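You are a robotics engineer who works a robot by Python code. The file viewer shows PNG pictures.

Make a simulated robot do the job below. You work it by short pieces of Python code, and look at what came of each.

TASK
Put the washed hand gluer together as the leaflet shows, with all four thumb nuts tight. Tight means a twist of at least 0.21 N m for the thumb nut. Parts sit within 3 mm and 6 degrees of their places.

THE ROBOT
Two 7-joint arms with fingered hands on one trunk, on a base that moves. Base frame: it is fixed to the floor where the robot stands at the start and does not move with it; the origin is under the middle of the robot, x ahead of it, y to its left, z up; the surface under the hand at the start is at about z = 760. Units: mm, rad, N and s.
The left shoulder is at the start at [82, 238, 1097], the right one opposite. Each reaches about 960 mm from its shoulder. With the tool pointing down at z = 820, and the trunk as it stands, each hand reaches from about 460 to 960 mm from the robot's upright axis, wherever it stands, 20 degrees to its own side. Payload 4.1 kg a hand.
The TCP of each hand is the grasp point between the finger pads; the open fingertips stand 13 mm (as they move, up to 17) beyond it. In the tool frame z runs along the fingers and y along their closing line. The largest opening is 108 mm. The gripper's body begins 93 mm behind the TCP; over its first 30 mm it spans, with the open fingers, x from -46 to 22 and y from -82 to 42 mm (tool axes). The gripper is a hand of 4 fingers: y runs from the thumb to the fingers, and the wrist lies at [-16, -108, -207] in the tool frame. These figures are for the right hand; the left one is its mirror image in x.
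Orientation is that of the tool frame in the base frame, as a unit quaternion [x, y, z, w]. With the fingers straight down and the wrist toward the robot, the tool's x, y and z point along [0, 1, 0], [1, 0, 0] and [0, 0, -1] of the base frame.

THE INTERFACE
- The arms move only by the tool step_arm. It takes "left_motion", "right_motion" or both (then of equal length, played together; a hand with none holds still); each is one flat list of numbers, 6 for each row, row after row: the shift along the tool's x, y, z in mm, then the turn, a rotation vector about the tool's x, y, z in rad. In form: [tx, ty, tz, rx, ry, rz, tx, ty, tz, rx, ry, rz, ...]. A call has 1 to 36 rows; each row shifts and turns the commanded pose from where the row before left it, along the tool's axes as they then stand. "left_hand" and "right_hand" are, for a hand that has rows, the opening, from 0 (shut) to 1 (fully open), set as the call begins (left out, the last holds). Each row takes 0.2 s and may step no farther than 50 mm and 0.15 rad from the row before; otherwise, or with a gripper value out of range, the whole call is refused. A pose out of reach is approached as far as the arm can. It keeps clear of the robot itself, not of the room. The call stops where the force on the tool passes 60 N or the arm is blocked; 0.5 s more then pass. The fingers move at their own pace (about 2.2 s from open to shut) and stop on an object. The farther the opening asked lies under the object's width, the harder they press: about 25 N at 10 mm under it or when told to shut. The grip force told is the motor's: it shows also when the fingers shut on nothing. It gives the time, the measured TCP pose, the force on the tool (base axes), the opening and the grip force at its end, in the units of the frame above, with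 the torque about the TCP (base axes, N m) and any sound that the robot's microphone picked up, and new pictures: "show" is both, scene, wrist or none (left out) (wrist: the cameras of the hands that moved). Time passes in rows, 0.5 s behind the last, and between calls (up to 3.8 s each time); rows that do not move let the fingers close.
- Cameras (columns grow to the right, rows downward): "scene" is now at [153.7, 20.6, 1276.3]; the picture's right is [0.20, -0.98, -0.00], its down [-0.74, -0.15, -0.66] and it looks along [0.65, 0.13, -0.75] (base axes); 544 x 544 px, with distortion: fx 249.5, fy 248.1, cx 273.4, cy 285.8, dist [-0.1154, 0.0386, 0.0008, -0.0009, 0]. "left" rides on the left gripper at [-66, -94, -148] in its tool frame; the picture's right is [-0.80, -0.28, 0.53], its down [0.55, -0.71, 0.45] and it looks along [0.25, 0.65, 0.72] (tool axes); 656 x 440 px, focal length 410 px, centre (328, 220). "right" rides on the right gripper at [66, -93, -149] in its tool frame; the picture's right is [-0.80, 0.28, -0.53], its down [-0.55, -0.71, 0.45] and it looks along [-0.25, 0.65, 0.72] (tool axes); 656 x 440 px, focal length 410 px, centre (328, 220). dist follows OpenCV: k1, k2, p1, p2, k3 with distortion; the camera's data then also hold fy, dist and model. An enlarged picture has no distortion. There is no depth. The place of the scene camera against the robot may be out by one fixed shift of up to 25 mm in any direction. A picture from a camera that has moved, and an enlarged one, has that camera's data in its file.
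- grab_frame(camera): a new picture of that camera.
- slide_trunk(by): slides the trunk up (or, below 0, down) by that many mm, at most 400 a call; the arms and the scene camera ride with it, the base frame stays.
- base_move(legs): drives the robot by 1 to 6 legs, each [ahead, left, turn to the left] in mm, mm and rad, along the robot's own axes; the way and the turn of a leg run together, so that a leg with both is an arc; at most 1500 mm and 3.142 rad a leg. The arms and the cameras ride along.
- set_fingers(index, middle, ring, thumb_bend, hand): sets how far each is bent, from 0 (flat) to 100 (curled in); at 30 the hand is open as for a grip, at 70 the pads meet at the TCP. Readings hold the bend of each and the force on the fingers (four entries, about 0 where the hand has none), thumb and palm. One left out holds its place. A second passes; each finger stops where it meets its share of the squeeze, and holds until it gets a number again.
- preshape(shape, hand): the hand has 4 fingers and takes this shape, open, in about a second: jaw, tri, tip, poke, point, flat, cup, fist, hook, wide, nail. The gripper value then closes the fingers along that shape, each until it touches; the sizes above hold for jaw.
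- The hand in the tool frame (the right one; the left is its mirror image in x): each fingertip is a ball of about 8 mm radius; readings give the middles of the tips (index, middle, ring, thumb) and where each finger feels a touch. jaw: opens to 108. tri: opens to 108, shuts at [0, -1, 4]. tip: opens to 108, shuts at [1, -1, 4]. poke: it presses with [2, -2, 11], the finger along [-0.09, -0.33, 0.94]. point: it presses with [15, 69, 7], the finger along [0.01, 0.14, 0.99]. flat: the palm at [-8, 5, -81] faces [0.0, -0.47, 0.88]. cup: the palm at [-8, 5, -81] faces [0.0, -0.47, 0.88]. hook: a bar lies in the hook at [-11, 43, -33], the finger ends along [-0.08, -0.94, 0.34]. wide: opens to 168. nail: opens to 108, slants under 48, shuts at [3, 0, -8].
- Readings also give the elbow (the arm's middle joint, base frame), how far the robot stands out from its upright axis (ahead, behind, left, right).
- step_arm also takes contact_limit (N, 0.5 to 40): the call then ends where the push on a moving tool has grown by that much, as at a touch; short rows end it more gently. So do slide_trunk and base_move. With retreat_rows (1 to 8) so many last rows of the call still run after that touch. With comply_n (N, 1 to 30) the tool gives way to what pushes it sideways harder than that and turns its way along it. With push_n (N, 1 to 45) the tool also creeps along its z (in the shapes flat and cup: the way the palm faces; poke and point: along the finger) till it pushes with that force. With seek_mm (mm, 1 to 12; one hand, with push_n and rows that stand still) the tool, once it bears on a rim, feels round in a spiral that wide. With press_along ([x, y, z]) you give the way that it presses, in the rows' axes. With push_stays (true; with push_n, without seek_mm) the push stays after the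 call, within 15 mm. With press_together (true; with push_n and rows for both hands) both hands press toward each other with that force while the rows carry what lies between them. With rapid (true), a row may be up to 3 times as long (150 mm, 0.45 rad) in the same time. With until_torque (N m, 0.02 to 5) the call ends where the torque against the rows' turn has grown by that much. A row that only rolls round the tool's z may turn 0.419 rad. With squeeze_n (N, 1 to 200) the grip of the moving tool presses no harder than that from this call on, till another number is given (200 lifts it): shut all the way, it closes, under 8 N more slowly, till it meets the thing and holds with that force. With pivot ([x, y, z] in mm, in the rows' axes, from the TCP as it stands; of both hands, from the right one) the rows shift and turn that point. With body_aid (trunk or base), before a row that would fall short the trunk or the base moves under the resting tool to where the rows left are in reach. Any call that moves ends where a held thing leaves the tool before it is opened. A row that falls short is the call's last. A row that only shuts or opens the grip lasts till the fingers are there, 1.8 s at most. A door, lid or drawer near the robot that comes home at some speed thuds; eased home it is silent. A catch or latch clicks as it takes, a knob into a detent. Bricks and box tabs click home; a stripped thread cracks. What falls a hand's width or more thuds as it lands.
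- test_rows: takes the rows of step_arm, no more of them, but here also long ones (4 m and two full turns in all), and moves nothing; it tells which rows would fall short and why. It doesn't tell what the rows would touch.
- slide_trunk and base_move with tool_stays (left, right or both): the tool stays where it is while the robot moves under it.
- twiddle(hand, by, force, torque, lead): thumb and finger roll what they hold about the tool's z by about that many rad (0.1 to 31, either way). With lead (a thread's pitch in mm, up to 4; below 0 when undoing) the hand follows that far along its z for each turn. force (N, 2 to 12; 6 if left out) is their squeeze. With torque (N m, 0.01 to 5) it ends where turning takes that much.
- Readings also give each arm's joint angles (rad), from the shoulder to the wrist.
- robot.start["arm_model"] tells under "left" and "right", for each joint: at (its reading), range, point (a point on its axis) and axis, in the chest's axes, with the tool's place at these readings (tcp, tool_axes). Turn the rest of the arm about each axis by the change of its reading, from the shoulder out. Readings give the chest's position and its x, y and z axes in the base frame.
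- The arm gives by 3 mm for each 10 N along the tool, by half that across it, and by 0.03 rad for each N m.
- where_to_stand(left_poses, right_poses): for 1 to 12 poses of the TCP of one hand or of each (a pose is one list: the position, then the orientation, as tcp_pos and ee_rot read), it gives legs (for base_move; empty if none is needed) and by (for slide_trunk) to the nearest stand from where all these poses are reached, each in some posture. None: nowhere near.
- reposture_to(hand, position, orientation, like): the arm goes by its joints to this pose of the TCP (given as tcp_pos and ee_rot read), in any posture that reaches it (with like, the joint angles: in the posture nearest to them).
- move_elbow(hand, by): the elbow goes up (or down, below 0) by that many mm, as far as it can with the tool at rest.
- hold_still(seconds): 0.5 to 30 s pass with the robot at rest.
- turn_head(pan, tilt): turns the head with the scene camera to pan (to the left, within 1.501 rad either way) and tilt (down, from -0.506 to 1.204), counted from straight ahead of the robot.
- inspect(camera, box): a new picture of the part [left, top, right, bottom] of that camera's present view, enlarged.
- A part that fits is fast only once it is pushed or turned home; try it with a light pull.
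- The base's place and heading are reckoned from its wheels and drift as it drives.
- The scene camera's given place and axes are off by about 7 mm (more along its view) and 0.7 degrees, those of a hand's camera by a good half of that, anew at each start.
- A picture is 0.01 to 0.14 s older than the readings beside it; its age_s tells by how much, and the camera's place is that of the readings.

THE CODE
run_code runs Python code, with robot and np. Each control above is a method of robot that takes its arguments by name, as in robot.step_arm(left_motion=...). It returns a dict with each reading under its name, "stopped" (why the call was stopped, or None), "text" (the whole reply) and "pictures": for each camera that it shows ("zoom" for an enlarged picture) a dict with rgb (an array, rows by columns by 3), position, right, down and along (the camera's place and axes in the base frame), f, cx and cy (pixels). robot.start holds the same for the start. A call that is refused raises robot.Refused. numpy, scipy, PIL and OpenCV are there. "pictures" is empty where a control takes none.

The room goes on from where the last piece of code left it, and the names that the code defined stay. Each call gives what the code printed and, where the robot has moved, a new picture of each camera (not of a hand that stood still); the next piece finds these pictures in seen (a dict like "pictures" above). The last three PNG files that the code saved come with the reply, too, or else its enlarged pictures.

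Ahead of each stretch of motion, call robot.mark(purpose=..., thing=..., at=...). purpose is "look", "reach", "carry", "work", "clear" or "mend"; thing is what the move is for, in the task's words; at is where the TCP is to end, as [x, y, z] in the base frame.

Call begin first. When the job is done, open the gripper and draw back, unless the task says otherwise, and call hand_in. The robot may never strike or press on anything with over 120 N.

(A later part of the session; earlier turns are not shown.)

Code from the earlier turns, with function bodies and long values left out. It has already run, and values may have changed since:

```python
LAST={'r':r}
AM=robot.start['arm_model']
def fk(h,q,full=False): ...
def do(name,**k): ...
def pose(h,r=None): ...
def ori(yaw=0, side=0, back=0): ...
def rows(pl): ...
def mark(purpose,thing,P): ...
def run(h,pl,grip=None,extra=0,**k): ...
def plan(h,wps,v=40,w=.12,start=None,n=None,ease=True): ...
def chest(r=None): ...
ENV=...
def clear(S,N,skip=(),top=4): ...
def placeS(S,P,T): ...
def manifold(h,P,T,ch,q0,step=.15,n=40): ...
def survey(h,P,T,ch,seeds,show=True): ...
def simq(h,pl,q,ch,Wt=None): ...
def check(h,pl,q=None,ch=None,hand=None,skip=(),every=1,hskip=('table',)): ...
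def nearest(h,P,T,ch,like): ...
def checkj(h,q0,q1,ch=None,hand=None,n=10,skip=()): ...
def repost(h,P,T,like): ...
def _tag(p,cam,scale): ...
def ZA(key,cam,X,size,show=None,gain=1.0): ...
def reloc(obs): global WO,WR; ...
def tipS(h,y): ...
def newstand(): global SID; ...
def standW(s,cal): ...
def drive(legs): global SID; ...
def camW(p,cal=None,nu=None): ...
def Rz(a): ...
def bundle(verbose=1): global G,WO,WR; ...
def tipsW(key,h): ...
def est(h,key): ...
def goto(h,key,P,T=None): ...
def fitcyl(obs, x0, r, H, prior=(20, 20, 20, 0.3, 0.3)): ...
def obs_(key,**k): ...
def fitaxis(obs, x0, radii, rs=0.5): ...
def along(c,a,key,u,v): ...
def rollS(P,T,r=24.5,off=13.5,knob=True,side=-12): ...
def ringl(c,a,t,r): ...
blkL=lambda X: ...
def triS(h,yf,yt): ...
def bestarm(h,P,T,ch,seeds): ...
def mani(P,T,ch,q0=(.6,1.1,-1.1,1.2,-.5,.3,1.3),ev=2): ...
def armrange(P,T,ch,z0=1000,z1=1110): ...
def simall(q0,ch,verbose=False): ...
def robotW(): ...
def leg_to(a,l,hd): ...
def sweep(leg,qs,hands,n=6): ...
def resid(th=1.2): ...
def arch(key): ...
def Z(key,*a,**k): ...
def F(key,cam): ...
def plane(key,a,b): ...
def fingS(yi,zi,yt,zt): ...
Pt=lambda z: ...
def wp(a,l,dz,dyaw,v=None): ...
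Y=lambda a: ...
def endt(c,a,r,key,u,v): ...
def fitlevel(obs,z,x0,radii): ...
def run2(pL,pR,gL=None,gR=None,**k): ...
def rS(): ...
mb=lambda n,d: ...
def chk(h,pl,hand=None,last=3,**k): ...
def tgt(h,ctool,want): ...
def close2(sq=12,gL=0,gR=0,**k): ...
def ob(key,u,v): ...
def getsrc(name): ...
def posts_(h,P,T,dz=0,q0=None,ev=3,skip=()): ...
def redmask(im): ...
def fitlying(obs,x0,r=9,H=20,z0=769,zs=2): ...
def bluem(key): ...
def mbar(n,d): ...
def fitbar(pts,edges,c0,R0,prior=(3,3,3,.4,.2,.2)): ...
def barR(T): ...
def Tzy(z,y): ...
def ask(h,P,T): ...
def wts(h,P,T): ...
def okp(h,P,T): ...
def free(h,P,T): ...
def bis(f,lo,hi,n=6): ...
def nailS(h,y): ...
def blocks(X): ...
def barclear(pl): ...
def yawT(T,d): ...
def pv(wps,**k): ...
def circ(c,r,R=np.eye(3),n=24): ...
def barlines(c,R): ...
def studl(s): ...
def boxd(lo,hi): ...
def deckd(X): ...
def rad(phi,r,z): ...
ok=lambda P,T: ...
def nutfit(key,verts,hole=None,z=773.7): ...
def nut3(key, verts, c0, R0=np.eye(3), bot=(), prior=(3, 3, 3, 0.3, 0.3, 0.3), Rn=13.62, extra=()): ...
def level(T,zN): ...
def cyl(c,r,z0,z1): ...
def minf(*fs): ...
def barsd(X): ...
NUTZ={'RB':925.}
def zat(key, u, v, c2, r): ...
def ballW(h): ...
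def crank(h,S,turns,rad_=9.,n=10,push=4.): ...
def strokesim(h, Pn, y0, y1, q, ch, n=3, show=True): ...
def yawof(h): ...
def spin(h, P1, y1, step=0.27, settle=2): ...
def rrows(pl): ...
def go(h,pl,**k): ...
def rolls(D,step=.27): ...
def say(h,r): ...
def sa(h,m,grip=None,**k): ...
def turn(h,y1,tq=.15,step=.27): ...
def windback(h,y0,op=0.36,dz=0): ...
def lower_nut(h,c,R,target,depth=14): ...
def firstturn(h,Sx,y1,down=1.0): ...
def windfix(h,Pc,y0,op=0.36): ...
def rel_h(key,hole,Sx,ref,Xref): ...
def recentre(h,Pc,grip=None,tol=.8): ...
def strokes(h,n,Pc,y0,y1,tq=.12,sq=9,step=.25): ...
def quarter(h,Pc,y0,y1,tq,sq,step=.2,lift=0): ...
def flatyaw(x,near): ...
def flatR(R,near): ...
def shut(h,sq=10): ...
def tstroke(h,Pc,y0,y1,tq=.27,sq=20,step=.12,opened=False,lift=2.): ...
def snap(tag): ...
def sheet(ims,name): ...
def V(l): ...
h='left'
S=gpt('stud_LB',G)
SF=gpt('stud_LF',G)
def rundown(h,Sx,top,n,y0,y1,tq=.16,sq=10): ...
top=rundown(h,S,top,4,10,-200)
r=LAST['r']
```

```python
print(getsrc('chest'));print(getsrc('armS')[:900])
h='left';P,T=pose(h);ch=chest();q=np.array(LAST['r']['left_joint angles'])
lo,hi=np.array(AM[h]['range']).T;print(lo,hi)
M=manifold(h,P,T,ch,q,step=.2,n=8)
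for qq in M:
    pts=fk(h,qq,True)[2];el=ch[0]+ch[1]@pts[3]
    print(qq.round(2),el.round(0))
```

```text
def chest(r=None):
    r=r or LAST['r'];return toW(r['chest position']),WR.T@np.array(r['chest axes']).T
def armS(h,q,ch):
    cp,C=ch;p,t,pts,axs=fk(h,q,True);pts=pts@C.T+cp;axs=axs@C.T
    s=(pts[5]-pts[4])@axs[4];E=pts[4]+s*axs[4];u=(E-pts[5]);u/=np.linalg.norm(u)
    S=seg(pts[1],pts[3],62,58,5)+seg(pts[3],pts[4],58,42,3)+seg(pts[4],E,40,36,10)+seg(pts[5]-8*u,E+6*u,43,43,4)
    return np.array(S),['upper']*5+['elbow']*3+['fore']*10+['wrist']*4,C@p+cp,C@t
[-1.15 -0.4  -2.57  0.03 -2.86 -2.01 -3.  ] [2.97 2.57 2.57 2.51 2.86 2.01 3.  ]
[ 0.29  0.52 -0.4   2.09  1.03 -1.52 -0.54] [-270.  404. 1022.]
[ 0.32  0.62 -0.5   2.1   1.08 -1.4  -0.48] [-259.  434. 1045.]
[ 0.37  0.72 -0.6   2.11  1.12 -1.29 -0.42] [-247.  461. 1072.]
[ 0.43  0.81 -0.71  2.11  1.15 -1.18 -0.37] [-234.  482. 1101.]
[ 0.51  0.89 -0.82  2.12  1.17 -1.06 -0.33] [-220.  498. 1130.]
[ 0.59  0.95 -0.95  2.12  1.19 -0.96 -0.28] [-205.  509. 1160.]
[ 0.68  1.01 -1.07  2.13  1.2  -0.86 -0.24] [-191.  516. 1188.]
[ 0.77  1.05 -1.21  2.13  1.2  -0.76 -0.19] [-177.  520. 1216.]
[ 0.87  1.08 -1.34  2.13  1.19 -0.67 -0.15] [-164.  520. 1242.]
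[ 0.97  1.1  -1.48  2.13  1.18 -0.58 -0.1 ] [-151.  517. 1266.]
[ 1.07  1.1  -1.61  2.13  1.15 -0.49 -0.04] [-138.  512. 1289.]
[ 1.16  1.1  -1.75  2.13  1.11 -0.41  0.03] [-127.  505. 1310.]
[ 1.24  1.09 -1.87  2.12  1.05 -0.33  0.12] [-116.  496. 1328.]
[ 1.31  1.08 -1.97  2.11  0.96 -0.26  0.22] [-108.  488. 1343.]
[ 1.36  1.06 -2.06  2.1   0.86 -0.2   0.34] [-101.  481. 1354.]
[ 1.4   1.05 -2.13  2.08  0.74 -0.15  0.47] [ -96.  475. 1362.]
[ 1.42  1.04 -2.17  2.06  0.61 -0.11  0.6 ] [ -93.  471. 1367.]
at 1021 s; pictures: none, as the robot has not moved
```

```python
Pn=np.r_[S[:2],922.6]
for i in (2,4,5,6):
    qq=M[i]
    Q=simq(h,[(Pn,ori(y)) for y in np.linspace(-79,10,8)],qq,ch)
    print(i,Q[-1].round(2));strokesim(h,Pn,10,-200,Q[-1],ch,n=2)
```

```text
2 [ 0.11  0.21 -0.62  2.15 -0.25 -1.67  0.79]
lim [ 1.27  0.61  1.45  0.27  1.14 -0.02  0.85] min|q6| 1.11 step 0.35 (137, 'wrist', 'leaflet')
    [ 0.14  0.27 -0.66  2.16 -0.21 -1.68  0.87] [ 0.96  0.59 -1.12  1.72  1.64 -1.97 -2.16]
4 [ 0.2   0.38 -0.75  2.17 -0.14 -1.7   1.01]
lim [1.35 0.78 1.28 0.26 1.03 0.12 0.83] min|q6| 0.86 step 0.43 (137, 'wrist', 'leaflet')
    [ 0.24  0.45 -0.81  2.18 -0.1  -1.7   1.1 ] [ 1.08  0.64 -1.29  1.72  1.73 -1.83 -2.17]
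5 [ 0.24  0.45 -0.82  2.18 -0.09 -1.7   1.11]
lim [1.4  0.86 1.19 0.26 0.97 0.19 0.81] min|q6| 0.73 step 0.48 (137, 'wrist', 'leaflet')
    [ 0.29  0.53 -0.89  2.2  -0.05 -1.7   1.21] [ 1.14  0.65 -1.38  1.72  1.78 -1.75 -2.19]
6 [ 0.29  0.52 -0.88  2.2  -0.05 -1.7   1.2 ]
lim [1.45 0.93 1.1  0.26 0.9  0.25 0.8 ] min|q6| 0.61 step 0.55 (137, 'wrist', 'leaflet')
    [ 0.35  0.6  -0.97  2.21  0.   -1.69  1.31] [ 1.21  0.66 -1.47  1.72  1.83 -1.68 -2.2 ]
at 1021 s; pictures: none, as the robot has not moved
```

```python
mark('work','thumb nut',np.r_[S[:2],922.6])
r=do('move_elbow',hand='left',by=-160);say(h,r)
top=rundown(h,S,top,3,10,-200);print(top)
```

```text
t 1022 P [ 17.2 141.6 925.9] yaw -79 F [0.3, -0.3, -1.1] Mz 0.01 w 40.4 ff 0.0 0.0 q [ 0.5  0.9 -0.8  2.1  1.2 -1.  -0.3] 
  t 1025 P [ 19.8 142.4 923.5] yaw 11 F [0.3, 0.8, 0.5] Mz 0.02 w 40.4 ff 0.0 0.0 q [ 0.2  0.4 -0.8  2.2 -0.1 -1.7  1. ] 
  t 1026 P [ 17.6 142.  923.2] yaw 10 F [-0.2, 1.1, -0.2] Mz 0.07 w 21.4 ff 3.7 5.3 q [ 0.2  0.4 -0.8  2.2 -0.1 -1.7  1. ] 
  t 1030 P [ 18.6 141.7 922.6] yaw -200 F [0.9, -0.1, 0.4] Mz 0.01 w 20.9 ff 4.1 6.4 q [ 1.1  0.7 -1.4  1.7  1.8 -1.8 -2.2] 
   top 922.39 [3.8, 3.4, None, 2.6]
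  t 1037 P [ 16.8 143.4 925.5] yaw 10 F [-0.2, 0.5, 0.6] Mz 0.04 w 37.4 ff 0.0 0.1 q [ 0.3  0.6 -0.9  2.2 -0.  -1.7  1.3] 
  t 1039 P [ 19.8 143.2 922. ] yaw 10 F [0.3, 1.6, -0.9] Mz -0.02 w 21.2 ff 1.5 3.9 q [ 0.3  0.6 -0.9  2.2 -0.  -1.7  1.3] 
  t 1040 P [ 19.9 143.3 922.3] yaw 10 F [0.0, -0.4, -0.1] Mz 0.02 w 18.8 ff 2.9 6.3 q [ 0.3  0.6 -0.9  2.2 -0.  -1.7  1.3] 
  t 1043 P [ 20.2 143.9 921.4] yaw -200 F [-3.3, -0.4, -0.1] Mz 0.05 w 20.7 ff 6.5 7.7 q [ 1.2  0.7 -1.4  1.7  1.8 -1.7 -2.2] 
   top 921.8 [3.5, 3.8, None, 2.9]
  t 1049 P [ 17.9 140.  925.4] yaw 10 F [-0.1, 0.0, 0.1] Mz 0.03 w 41.3 ff 0.0 0.0 q [ 0.4  0.6 -1.   2.2  0.  -1.7  1.3] 
  t 1051 P [ 18.2 142.6 920.8] yaw 10 F [1.2, 0.5, 0.7] Mz 0.03 w 21.5 ff 4.9 7.9 q [ 0.4  0.6 -1.   2.2  0.  -1.7  1.3] 
STOPPED: stopped in row 17 (left hand): the torque grew by the amount asked; the commanded pose is now the measured one
  t 1055 P [ 17.8 142.6 922.5] yaw -196 F [-1.5, -2.8, 0.0] Mz 0.18 w 19.1 ff 7.2 9.0 q [ 1.2  0.7 -1.4  1.7  1.8 -1.7 -2.2] ['stopped in row 17 (left hand): the torque grew by the amount asked; the commanded pose is now the measured one']
   top 921.23 [5.2, 3.9, None, 2.9]
921.2302493663051
at 1055 s; pictures: scene, left
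```

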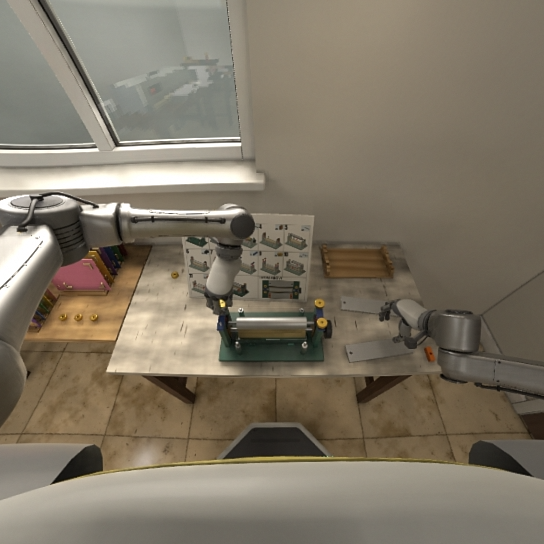

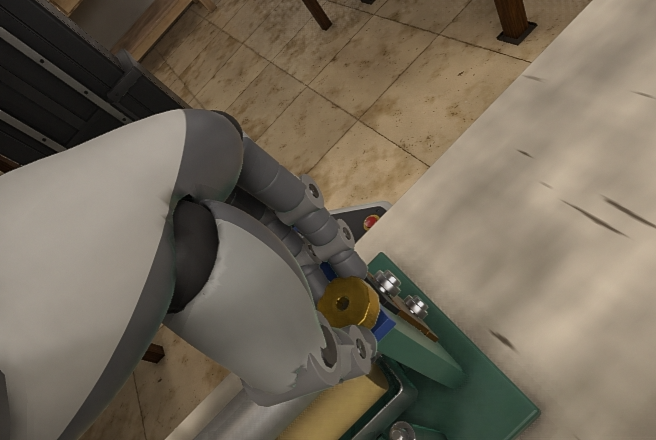

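```python
Z('lbn1','left',[290,255,410,350],'a.png',gain=1.3)
```

```text
at 1055 s; pictures: a.png
```

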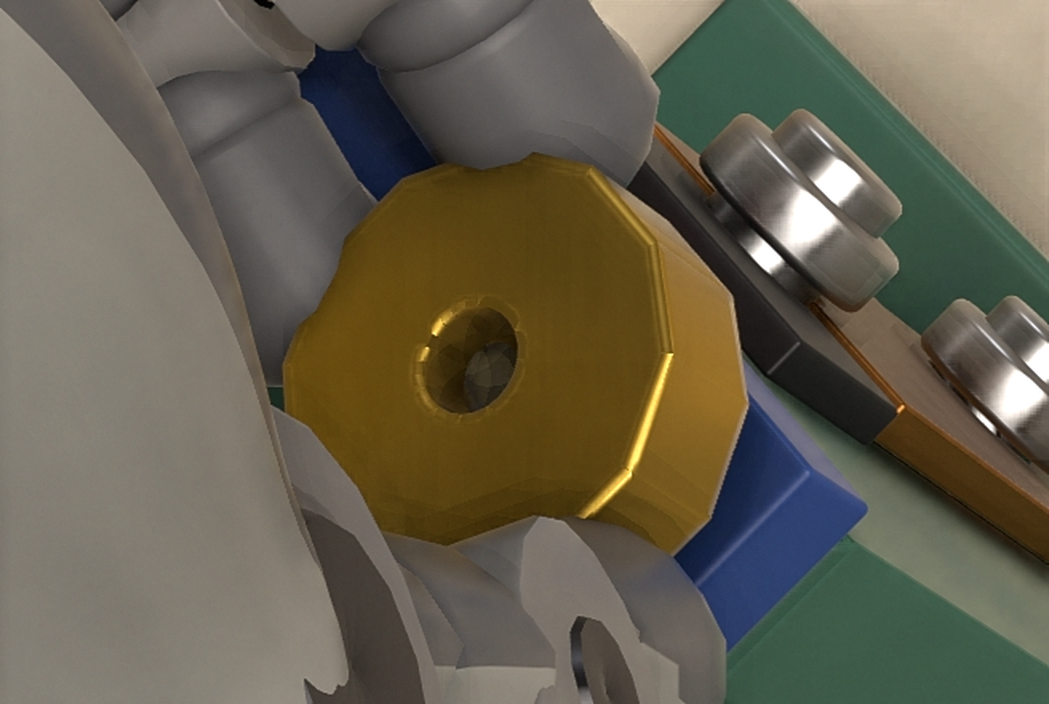

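```python
x=nutfit('lbn1',[(592,168),(658,245),(670,352),(630,472),(285,368),(402,179)],(470,360),z=921.2)
y0=flatyaw(x,-65);print(y0)
Pc=np.r_[S[:2],921.3]
r=tstroke(h,Pc,y0,y0-66,tq=.29,sq=22,step=.07)
```

```text
centre [ 18.4 142.4] hole [ 18.3 142.5] R 14.0 flat normal 29.382346661004533 rms 0.11
-60.61765333899547
  t 1057 P [ 18.2 142.6 922.9] yaw -196 F [-0.2, -0.1, -0.4] Mz 0.01 w 39.3 ff 0.0 0.1 q [ 1.2  0.7 -1.4  1.7  1.8 -1.7 -2.2] 
  t 1060 P [ 17.8 141.5 923.6] yaw -60 F [1.0, 0.2, 0.3] Mz 0.03 w 39.3 ff 0.1 0.0 q [ 0.7  1.1 -1.2  2.2  0.8 -0.8  0.3] 
  t 1062 P [ 19.4 143.4 920.8] yaw -60 F [-3.0, 0.0, 0.8] Mz -0.05 w 20.6 ff 7.7 19.0 q [ 0.7  1.1 -1.2  2.2  0.8 -0.8  0.3] 
STOPPED: stopped in row 18 (left hand): the torque grew by the amount asked; the commanded pose is now the measured one
  t 1068 P [ 21.5 141.9 920.5] yaw -124 F [4.5, -0.1, -0.4] Mz 0.23 w 19.4 ff 13.8 18.4 q [ 1.   0.9 -1.4  1.9  1.9 -1.  -1.3] ['stopped in row 18 (left hand): the torque grew by the amount asked; the commanded pose is now the measured one']
      [[-8.5, 14.3, 4.6], [6.0, 9.2, 3.2], None, [0.1, -10.6, 2.3]] [13.8, 7.4, 0.0, 0.0, 18.4, 0.1] [-0.02, 0.0, 0.23]
at 1068 s; pictures: scene, left
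```

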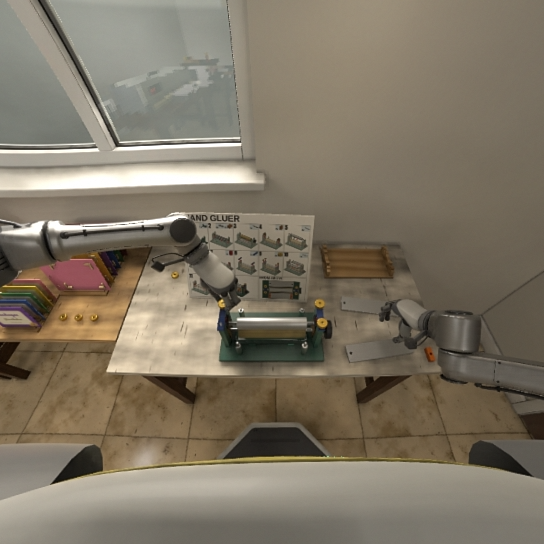

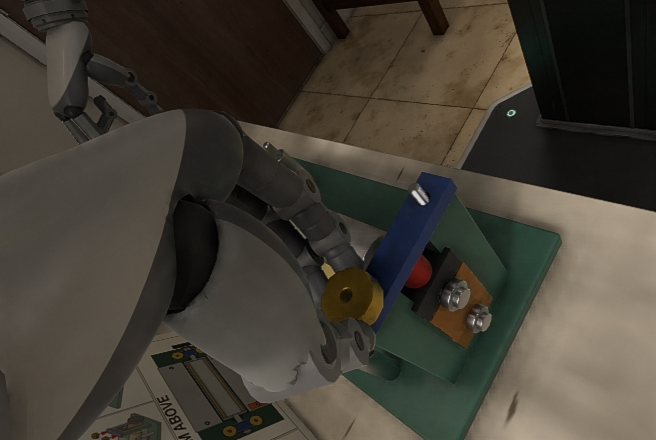

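```python
Z('lbn2','left',[290,255,410,350],'a.png',gain=1.3)
r=turn(h,yawof(h)-34,tq=.09,step=.05)
print(r.get(h+'_touch'),r[h+'_finger forces'],r[h+'_moment'])
Z('lbn3','left',[290,255,410,350],'b.png',gain=1.3)
```

```text
STOPPED: stopped in row 5 (left hand): the torque grew by the amount asked; the commanded pose is now the measured one
  t 1070 P [ 23.7 140.4 920.2] yaw -131 F [2.9, -0.8, 0.3] Mz 0.24 w 19.9 ff 14.6 17.8 q [ 1.1  0.9 -1.3  1.8  1.9 -1.1 -1.4] ['stopped in row 5 (left hand): the torque grew by the amount asked; the commanded pose is now the measured one']
[[-9.8, 14.9, 4.0], [4.9, 8.4, 3.2], None, [0.1, -10.7, 1.7]] [14.6, 6.0, 0.0, 0.0, 17.8, 0.1] [-0.08, -0.02, 0.24]
at 1070 s; pictures: scene, left, a.png, b.png
```

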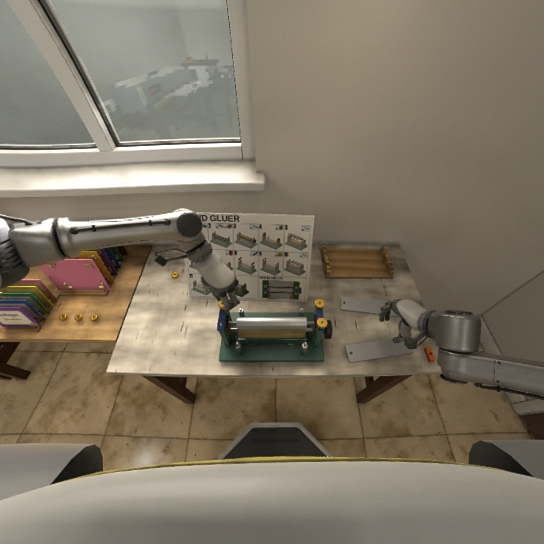

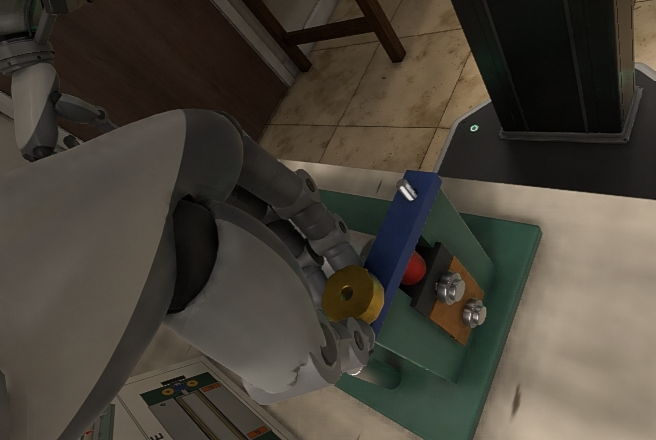

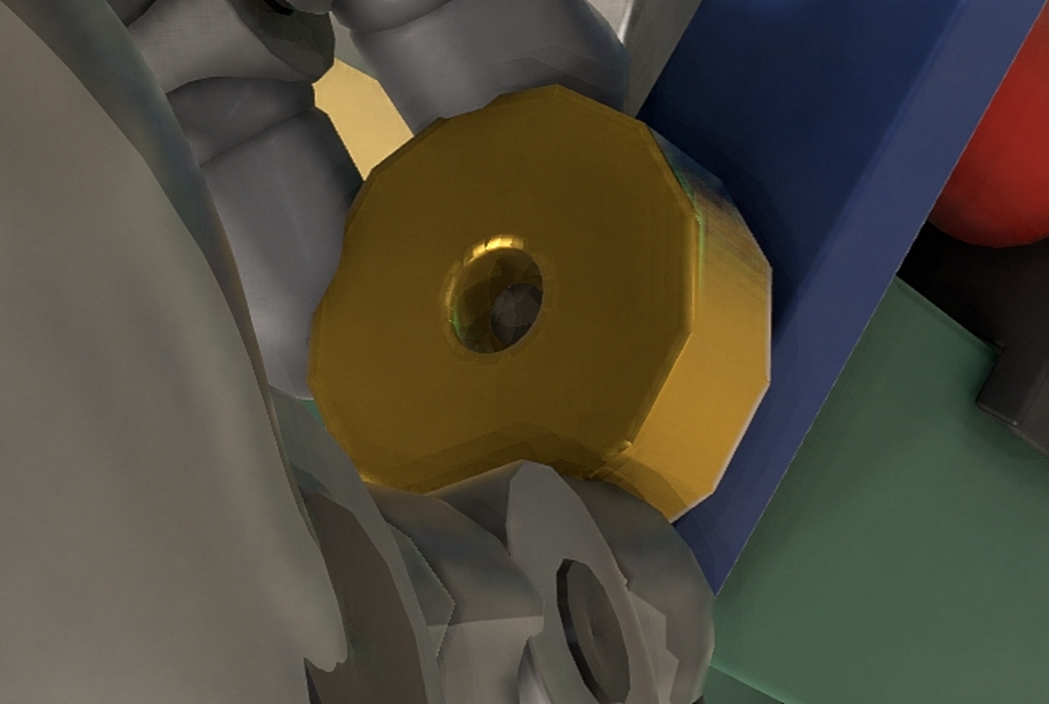

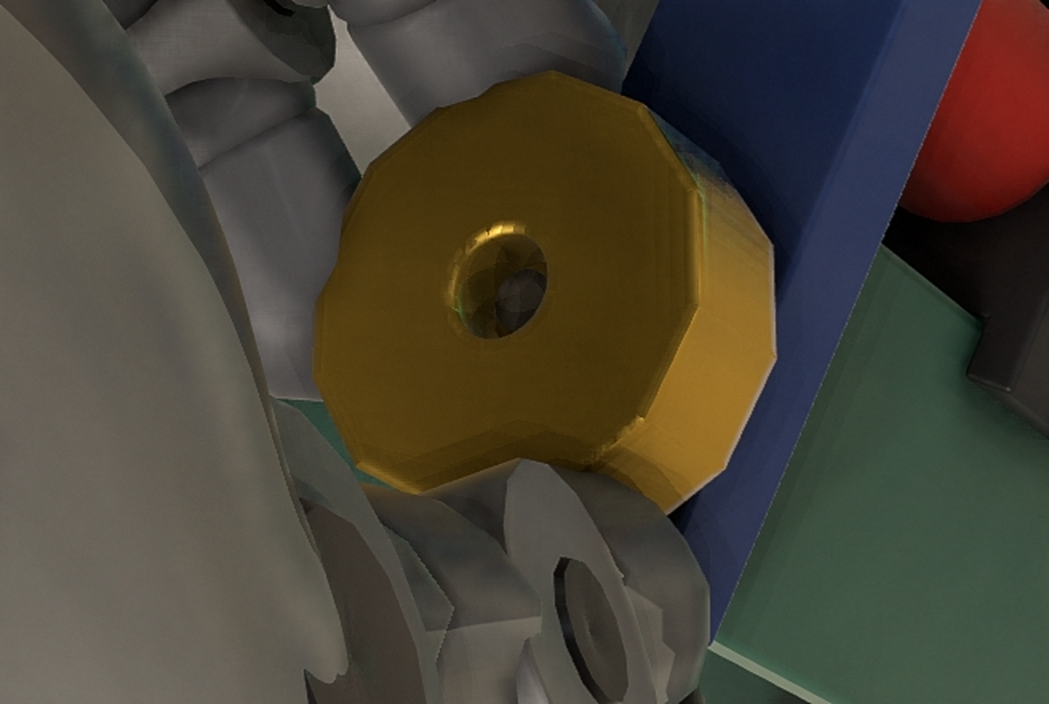

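```python
for n in ['plan','run','check','chk','posts_','triS','nut3','ZA','ori','clear']:
    try: print(getsrc(n))
    except Exception as e: print(n,'ERR',e)
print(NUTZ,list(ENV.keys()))
```

```text
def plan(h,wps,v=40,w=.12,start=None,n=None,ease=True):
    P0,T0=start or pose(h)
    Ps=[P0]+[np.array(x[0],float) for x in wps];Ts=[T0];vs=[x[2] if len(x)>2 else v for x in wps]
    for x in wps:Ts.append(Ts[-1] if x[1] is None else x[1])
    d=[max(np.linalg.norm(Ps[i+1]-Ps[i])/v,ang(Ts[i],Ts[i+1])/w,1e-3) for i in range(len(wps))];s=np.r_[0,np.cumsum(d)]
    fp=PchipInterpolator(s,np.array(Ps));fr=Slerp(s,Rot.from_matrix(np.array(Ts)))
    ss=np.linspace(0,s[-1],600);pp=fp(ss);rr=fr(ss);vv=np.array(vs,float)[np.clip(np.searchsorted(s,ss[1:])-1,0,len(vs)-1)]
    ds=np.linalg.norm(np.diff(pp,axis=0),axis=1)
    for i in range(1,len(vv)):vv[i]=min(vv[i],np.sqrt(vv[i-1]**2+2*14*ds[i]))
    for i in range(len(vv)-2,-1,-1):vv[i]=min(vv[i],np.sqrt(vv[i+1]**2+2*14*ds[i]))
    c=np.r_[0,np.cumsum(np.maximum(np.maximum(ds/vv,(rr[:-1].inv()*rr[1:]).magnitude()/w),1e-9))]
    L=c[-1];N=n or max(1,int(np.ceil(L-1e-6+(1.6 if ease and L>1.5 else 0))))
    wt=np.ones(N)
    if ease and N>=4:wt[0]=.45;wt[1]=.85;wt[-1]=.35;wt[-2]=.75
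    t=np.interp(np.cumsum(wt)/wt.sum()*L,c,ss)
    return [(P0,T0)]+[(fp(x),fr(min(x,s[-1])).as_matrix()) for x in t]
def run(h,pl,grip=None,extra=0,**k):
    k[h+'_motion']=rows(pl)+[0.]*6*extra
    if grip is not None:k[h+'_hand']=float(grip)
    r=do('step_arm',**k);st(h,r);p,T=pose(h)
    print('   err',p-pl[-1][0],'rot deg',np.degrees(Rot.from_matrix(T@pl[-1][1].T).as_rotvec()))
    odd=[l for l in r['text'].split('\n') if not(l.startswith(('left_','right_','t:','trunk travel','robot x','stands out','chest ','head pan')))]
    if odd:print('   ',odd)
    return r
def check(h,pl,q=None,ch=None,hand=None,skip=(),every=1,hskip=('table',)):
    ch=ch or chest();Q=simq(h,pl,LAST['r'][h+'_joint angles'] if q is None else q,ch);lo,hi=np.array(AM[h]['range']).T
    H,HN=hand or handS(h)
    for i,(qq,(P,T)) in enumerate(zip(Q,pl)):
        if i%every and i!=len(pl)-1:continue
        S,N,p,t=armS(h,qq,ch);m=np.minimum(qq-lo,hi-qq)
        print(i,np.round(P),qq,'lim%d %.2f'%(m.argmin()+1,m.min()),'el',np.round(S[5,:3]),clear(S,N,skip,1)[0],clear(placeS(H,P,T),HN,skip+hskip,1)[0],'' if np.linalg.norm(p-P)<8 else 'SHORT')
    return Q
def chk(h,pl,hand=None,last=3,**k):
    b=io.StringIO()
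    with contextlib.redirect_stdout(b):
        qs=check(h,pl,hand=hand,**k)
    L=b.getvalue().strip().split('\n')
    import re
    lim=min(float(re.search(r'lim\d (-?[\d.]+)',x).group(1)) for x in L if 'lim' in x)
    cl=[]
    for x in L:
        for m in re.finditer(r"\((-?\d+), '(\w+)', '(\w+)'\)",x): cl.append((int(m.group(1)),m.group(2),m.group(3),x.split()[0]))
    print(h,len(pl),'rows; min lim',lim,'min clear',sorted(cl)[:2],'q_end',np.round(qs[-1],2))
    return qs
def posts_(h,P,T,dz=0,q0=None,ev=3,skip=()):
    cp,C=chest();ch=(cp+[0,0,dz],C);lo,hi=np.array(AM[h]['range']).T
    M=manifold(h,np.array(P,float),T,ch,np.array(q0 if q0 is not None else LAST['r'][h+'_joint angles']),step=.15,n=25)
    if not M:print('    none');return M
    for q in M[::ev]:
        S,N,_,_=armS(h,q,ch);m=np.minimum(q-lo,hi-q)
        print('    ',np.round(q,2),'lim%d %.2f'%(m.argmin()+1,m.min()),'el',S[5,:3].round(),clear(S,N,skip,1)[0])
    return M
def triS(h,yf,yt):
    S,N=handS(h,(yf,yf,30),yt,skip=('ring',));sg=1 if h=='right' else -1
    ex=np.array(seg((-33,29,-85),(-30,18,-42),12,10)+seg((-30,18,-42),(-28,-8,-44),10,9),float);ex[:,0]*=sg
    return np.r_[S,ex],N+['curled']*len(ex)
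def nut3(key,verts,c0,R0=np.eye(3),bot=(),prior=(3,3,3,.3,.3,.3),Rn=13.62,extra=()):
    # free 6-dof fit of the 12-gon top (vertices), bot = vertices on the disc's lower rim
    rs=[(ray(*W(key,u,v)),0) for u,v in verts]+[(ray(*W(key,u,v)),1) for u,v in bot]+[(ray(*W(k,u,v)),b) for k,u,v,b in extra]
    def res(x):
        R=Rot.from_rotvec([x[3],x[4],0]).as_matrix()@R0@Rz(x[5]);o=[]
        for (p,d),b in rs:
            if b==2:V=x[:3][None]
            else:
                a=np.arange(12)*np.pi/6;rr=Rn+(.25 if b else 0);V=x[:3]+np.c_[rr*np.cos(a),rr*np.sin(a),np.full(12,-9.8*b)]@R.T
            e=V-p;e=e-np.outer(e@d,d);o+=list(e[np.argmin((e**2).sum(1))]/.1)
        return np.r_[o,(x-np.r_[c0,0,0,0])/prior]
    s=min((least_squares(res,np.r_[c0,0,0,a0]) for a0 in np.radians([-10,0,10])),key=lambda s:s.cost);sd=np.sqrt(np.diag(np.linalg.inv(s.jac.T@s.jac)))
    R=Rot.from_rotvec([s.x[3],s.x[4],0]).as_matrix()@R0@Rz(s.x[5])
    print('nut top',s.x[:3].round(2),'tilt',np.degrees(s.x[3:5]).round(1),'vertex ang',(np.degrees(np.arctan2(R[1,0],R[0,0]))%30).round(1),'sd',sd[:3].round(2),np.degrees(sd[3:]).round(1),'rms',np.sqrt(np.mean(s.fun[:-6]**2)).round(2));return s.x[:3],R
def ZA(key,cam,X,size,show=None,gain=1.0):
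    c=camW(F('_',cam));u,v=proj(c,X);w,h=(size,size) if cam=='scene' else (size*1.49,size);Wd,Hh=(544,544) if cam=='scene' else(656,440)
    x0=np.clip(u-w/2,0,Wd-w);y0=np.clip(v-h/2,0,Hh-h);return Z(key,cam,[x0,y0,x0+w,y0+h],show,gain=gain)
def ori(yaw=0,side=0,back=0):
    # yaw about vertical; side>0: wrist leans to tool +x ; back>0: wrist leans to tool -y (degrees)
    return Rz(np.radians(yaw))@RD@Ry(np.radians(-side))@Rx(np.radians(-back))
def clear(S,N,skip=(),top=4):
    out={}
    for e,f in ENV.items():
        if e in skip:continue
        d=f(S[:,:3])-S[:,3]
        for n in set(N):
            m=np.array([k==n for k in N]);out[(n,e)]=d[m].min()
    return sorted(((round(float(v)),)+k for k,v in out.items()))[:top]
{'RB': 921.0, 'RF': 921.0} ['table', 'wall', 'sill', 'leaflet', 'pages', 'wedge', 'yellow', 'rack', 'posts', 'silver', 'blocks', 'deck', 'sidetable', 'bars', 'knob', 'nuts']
at 1070 s; pictures: none, as the robot has not moved
```

```python
ZA('nBn9','scene',np.array([240,376.5,770]),50,'a.png',1.2)
print([k for k in F.keys()][-40:] if isinstance(F,dict) else F)
```

```text
<function F at 0x7f9052943920>
at 1070 s; pictures: a.png
```

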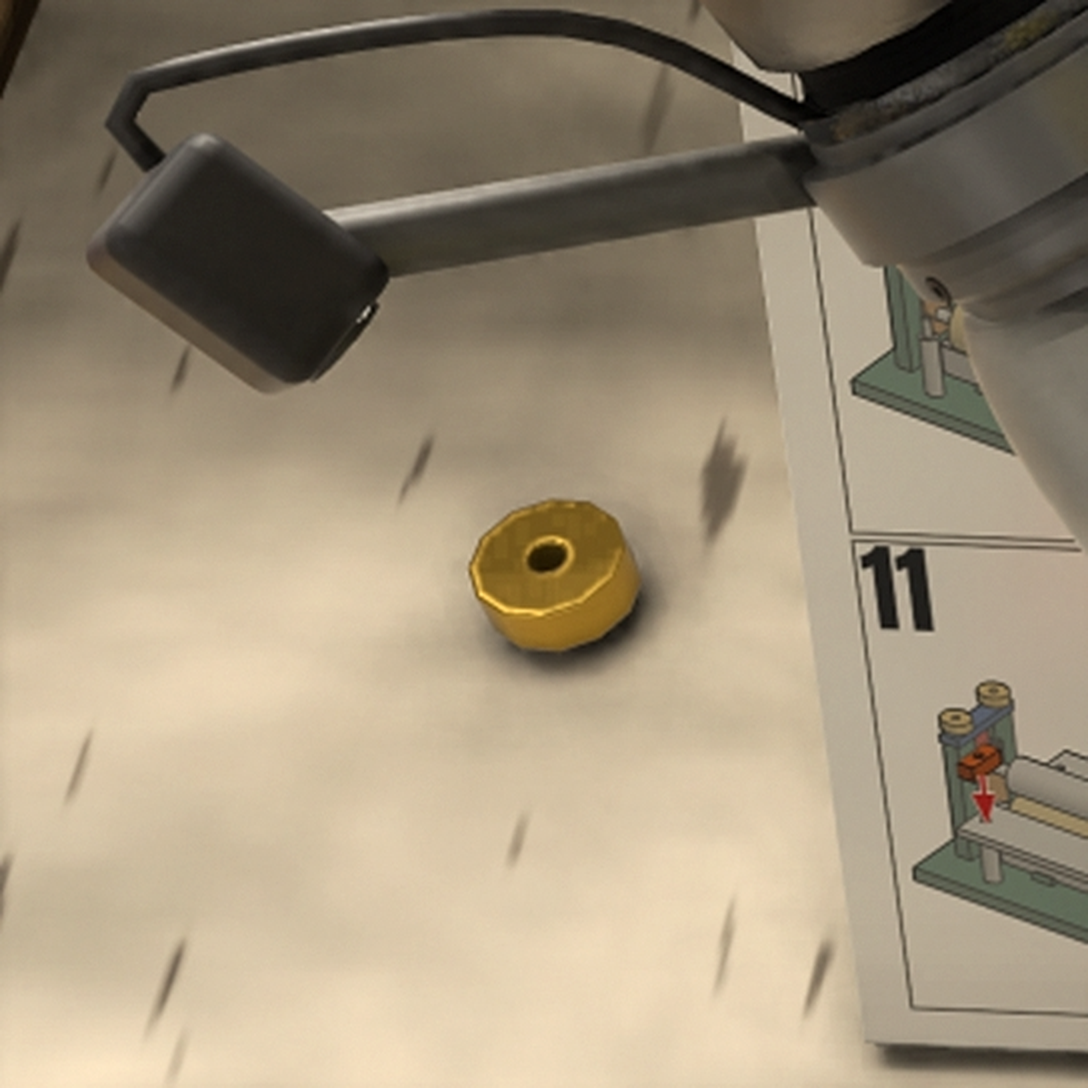

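```python
x=nutfit('nBn9',[(470,572),(480,598),(509,614),(549,613),(586,597),(614,572),(625,541),(614,515),(588,500),(551,499),(513,514),(482,542)],(546,556),z=773.7)
NUTZ['LB']=921.0
import sys
hist=[k for k in globals() if k.startswith('pl') or k.startswith('Pn') or k.startswith('Pg')];print(hist)
for yw in(-90,-75,-60,-45,-30):
    print(yw);M=posts_('left',[240,376.5,774.2],ori(yw),ev=8,q0=[.6,.6,-1,1.2,1,-1,0])
    H,HN=triS('left',32,32);print(clear(placeS(H,np.array([240,376.5,774.2]),ori(yw)),HN,('table',),2))
```

```text
centre [239.3 376.2] hole [239.4 376.6] R 13.59 flat normal 28.063813207184268 rms 0.31
['plan', 'pl', 'placeS', 'Pg', 'pl2', 'Pg2', 'plr', 'plA', 'plane', 'pl_', 'plA2', 'plR', 'plL', 'PgR', 'PgL', 'pl0', 'pls', 'Pn', 'Pn1']
-90
    none
[(43, 'index', 'leaflet'), (44, 'palm', 'leaflet')]
-75
    none
[(45, 'index', 'leaflet'), (45, 'palm', 'leaflet')]
-60
    none
[(47, 'palm', 'leaflet'), (49, 'index', 'leaflet')]
-45
     [ 1.05  0.66 -1.74  0.52  2.8  -0.64 -1.4 ] lim5 0.06 el [ -72.  385. 1201.] (81, 'wrist', 'pages')
     [ 0.84  0.71 -1.08  0.74  1.94 -0.68 -1.04] lim4 0.70 el [-113.  420. 1163.] (80, 'wrist', 'pages')
     [ 0.68  0.5  -0.25  0.72  1.19 -0.99 -1.05] lim4 0.69 el [-135.  378. 1102.] (80, 'wrist', 'pages')
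     [ 0.8   0.27  0.59  0.57  0.48 -1.17 -1.33] lim4 0.53 el [-101.  311. 1110.] (80, 'wrist', 'pages')
     [ 1.    0.28  1.44  0.32 -0.25 -1.08 -1.57] lim4 0.28 el [ -66.  314. 1161.] (81, 'wrist', 'pages')
[(51, 'palm', 'leaflet'), (56, 'index', 'leaflet')]
-30
     [ 1.11  0.17  1.96  0.58 -0.65 -0.98 -1.56] lim4 0.55 el [ -52.  262. 1171.] (98, 'wrist', 'leaflet')
     [ 0.85  0.1   1.08  0.74  0.02 -1.13 -1.26] lim2 0.50 el [ -97.  253. 1102.] (89, 'wrist', 'leaflet')
     [ 0.6   0.29  0.22  0.88  0.63 -1.05 -0.84] lim2 0.69 el [-155.  323. 1058.] (88, 'wrist', 'leaflet')
     [ 0.61  0.65 -0.63  0.98  1.2  -0.71 -0.47] lim4 0.94 el [-166.  424. 1102.] (95, 'wrist', 'leaflet')
     [ 0.91  0.82 -1.47  1.    1.82 -0.31 -0.41] lim4 0.96 el [-116.  449. 1193.] (96, 'wrist', 'leaflet')
     [ 1.1   0.76 -1.87  0.84  2.72 -0.27 -1.01] lim5 0.15 el [ -75.  415. 1231.] (87, 'wrist', 'leaflet')
[(55, 'palm', 'leaflet'), (63, 'index', 'leaflet')]
at 1070 s; pictures: none, as the robot has not moved
```

```python
h='left';P,T=pose(h);y=yawof(h)
Pg=np.array([239.6,376.4,774.2])
wps=[(P+[-1,0,28],ori(y+4),16),([22,240,955],ori(-95),45),([90,368,890],ori(-55),45),([200,384,830],ori(-36),45),(Pg+[0,0,34],ori(-32),30)]
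pl=plan(h,wps,w=.13)
Q=chk(h,pl,hand=triS(h,30,30))
Q=check(h,pl,hand=triS(h,30,30),every=3)
```

```text
left 19 rows; min lim 0.48 min clear [(1, 'thumb', 'nuts', '0'), (6, 'thumb', 'nuts', '1')] q_end [ 0.9   0.91 -1.41  1.14  1.66 -0.36 -0.29]
0 [ 24. 140. 920.] [ 1.06  0.91 -1.34  1.82  1.93 -1.1  -1.38] lim4 0.69 el [ -98.  461. 1258.] (159, 'wrist', 'leaflet') (1, 'thumb', 'nuts') 
3 [ 22. 143. 950.] [ 1.08  0.98 -1.33  1.91  1.93 -1.04 -1.22] lim4 0.60 el [-106.  478. 1278.] (183, 'wrist', 'wedge') (21, 'index', 'nuts') 
6 [ 22. 217. 955.] [ 1.    1.21 -1.32  2.02  1.88 -0.83 -1.01] lim4 0.50 el [-167.  539. 1304.] (222, 'wrist', 'leaflet') (34, 'middle', 'nuts') 
9 [ 35. 297. 941.] [ 0.91  1.36 -1.33  2.    1.84 -0.63 -0.84] lim4 0.51 el [-219.  572. 1321.] (248, 'wrist', 'pages') (99, 'index', 'nuts') 
12 [ 83. 364. 896.] [ 0.85  1.34 -1.38  1.82  1.76 -0.44 -0.61] lim4 0.70 el [-223.  572. 1303.] (180, 'wrist', 'pages') (94, 'middle', 'leaflet') 
15 [185. 384. 838.] [ 0.88  1.1  -1.44  1.43  1.61 -0.34 -0.28] lim4 1.08 el [-165.  524. 1248.] (118, 'wrist', 'pages') (41, 'index', 'leaflet') 
18 [240. 376. 808.] [ 0.9   0.91 -1.41  1.14  1.66 -0.36 -0.29] lim4 1.11 el [-128.  475. 1211.] (110, 'wrist', 'pages') (47, 'palm', 'leaflet')
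at 1070 s; pictures: none, as the robot has not moved
```

```python
mark('reach','thumb nut',Pg)
pl=[pl[0]]*3+pl
r=run(h,pl,grip=.42)
ZA('nBn10','left',Pg,90,'a.png',1.2)
```

```text
left t 1075.8 P [240.26 374.25 808.6 ] F [-0.92 -0.57  0.  ] M [ 0.   -0.01  0.01] w 45.0 grip 0.1 ff [0.0, 0.1, 0.0, 0.0, 0.1, 0.0]
   q [0.892, 0.901, -1.382, 1.133, 1.648, -0.377, -0.304] elbow [-130.1   472.36 1212.9 ] chest z 1340.8
   err [ 0.66 -2.15  0.4 ] rot deg [ 0.08  0.14 -0.43]
    ["left joints allow a turn about the tool's z of: [0.0, 0.0]"]
at 1076 s; pictures: scene, left, a.png
```

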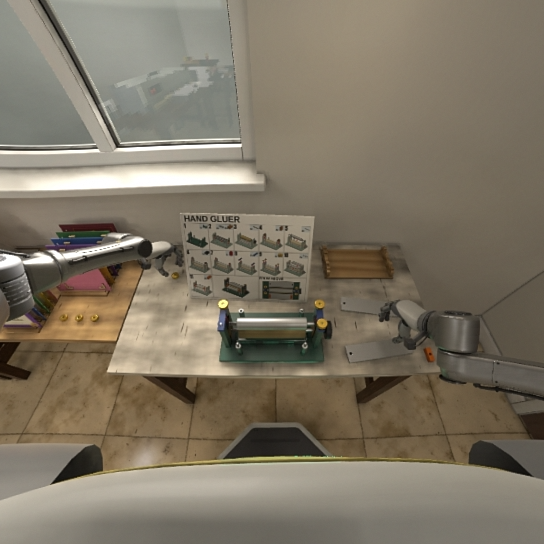

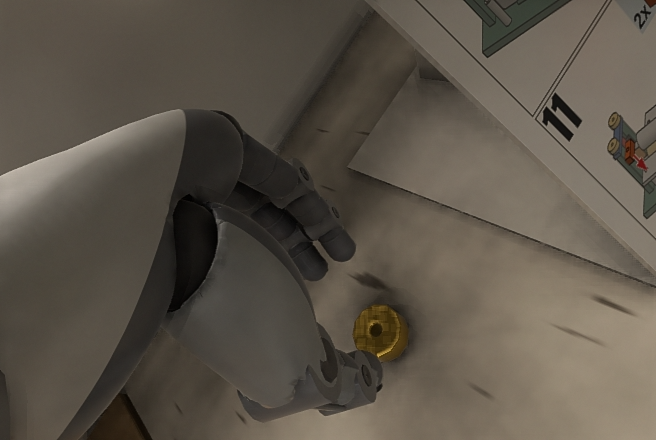

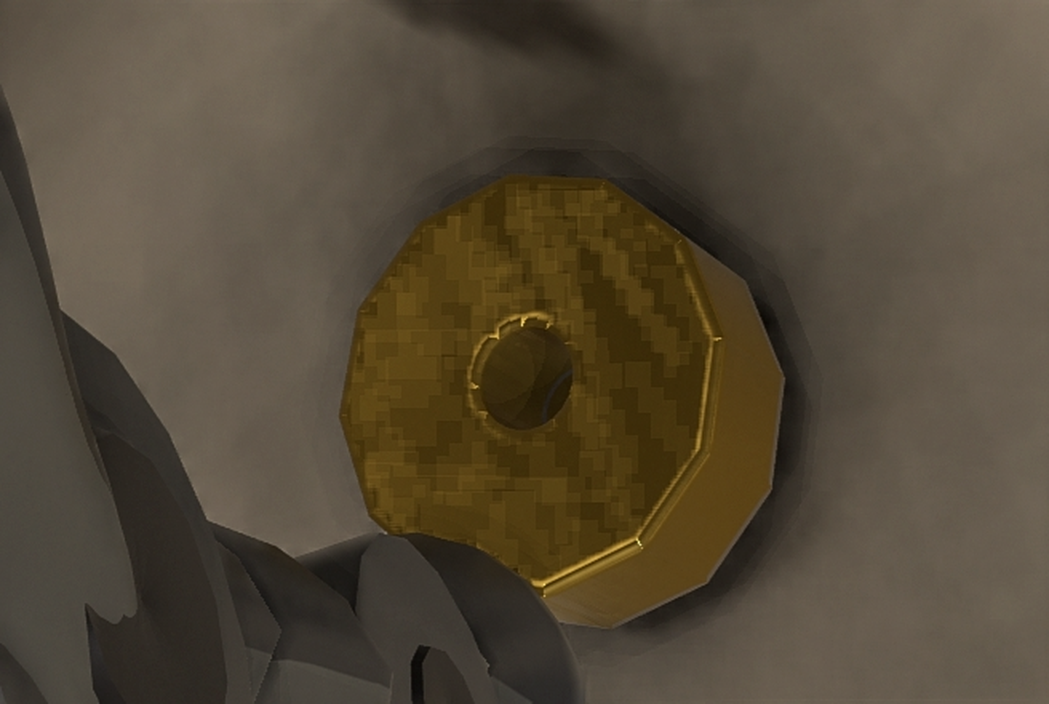

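```python
x=nutfit('nBn10',[(507,177),(606,181),(682,243),(718,340),(705,450),(640,543),(542,592),(369,514),(340,414),(359,310),(421,224)],(521,374),z=773.7)
c,R=nut3('nBn10',[(507,177),(606,181),(682,243),(718,340),(705,450),(640,543),(542,592),(369,514),(340,414),(359,310),(421,224)],np.r_[x[:2],773.7],bot=[(784,379),(772,487),(708,582),(612,627),(746,281)])
```

```text
centre [239.3 377.6] hole [239.7 377.6] R 13.73 flat normal 23.98259314374039 rms 0.09
nut top [238.39 377.56 775.21] tilt [-0.1 -0. ] vertex ang 9.1 sd [0.21 0.03 0.38] [0.3 0.3 0.2] rms 0.74
at 1076 s; pictures: none, as the robot has not moved
```

```python
Pg=np.array([239.4,377.6,774.4]);mark('reach','thumb nut',Pg)
pl=plan(h,[(Pg+[0,0,16],ori(-36),12),(Pg,ori(-36),6)],w=.1)
r=run(h,pl,contact_limit=4.)
```

```text
left t 1078.5 P [241.2  378.77 775.5 ] F [ 0.59 -0.16  0.5 ] M [0.02 0.01 0.04] w 45.0 grip 0.0 ff [0.1, 0.1, 0.1, 0.1, 0.0, 0.1]
   q [0.838, 0.798, -1.241, 0.941, 1.82, -0.468, -0.654] elbow [-125.87  447.95 1175.  ] chest z 1339.7
   err [1.8  1.17 1.1 ] rot deg [ 0.03 -0.11  0.24]
    ["left joints allow a turn about the tool's z of: [0.175, 0.0]"]
at 1078 s; pictures: scene, left
```

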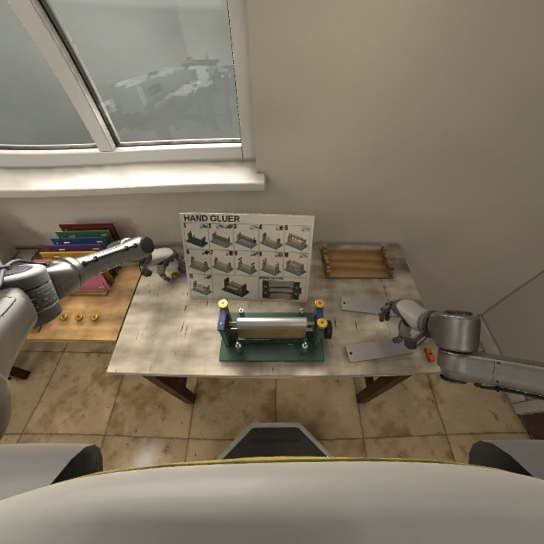

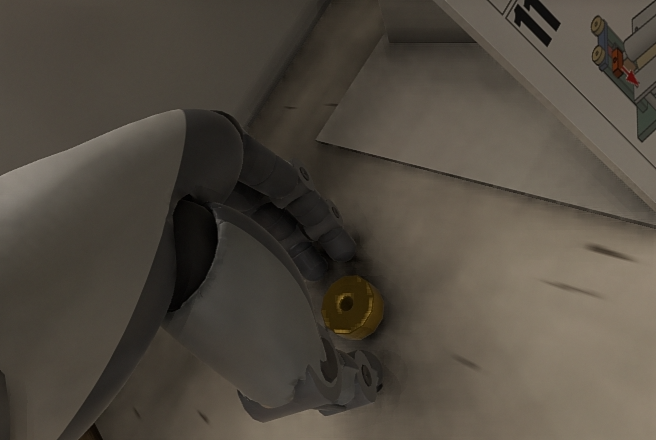

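```python
P,T=pose(h)
r=sa(h,rows([(P,T),(np.array([239.5,377.7,774.2]),T)])+[0.]*18,grip=0,squeeze_n=8)
if r[h+'_finger forces'][4]<4:r=sa(h,[0.]*12)
print(r.get('left_touch'),r['left_finger forces'])
Z('nBn11','left',[290,255,410,350],'a.png',gain=1.5)
```

```text
t 1080 P [238.7 377.6 774.4] yaw -36 F [0.2, 0.8, 0.9] Mz 0.02 w 19.3 ff 1.3 1.0 q [ 0.8  0.8 -1.2  1.   1.8 -0.5 -0.6] 
  t 1081 P [238.5 377.9 774.2] yaw -36 F [0.1, -0.5, 0.2] Mz 0.02 w 19.1 ff 2.5 5.1 q [ 0.8  0.8 -1.2  1.   1.8 -0.5 -0.6] 
[[-8.1, 10.4, 4.2], [5.6, 9.6, 4.0], None, [-1.4, -14.5, 2.7]] [2.5, 2.6, 0.1, 0.0, 5.1, 0.0]
at 1081 s; pictures: scene, left, a.png
```

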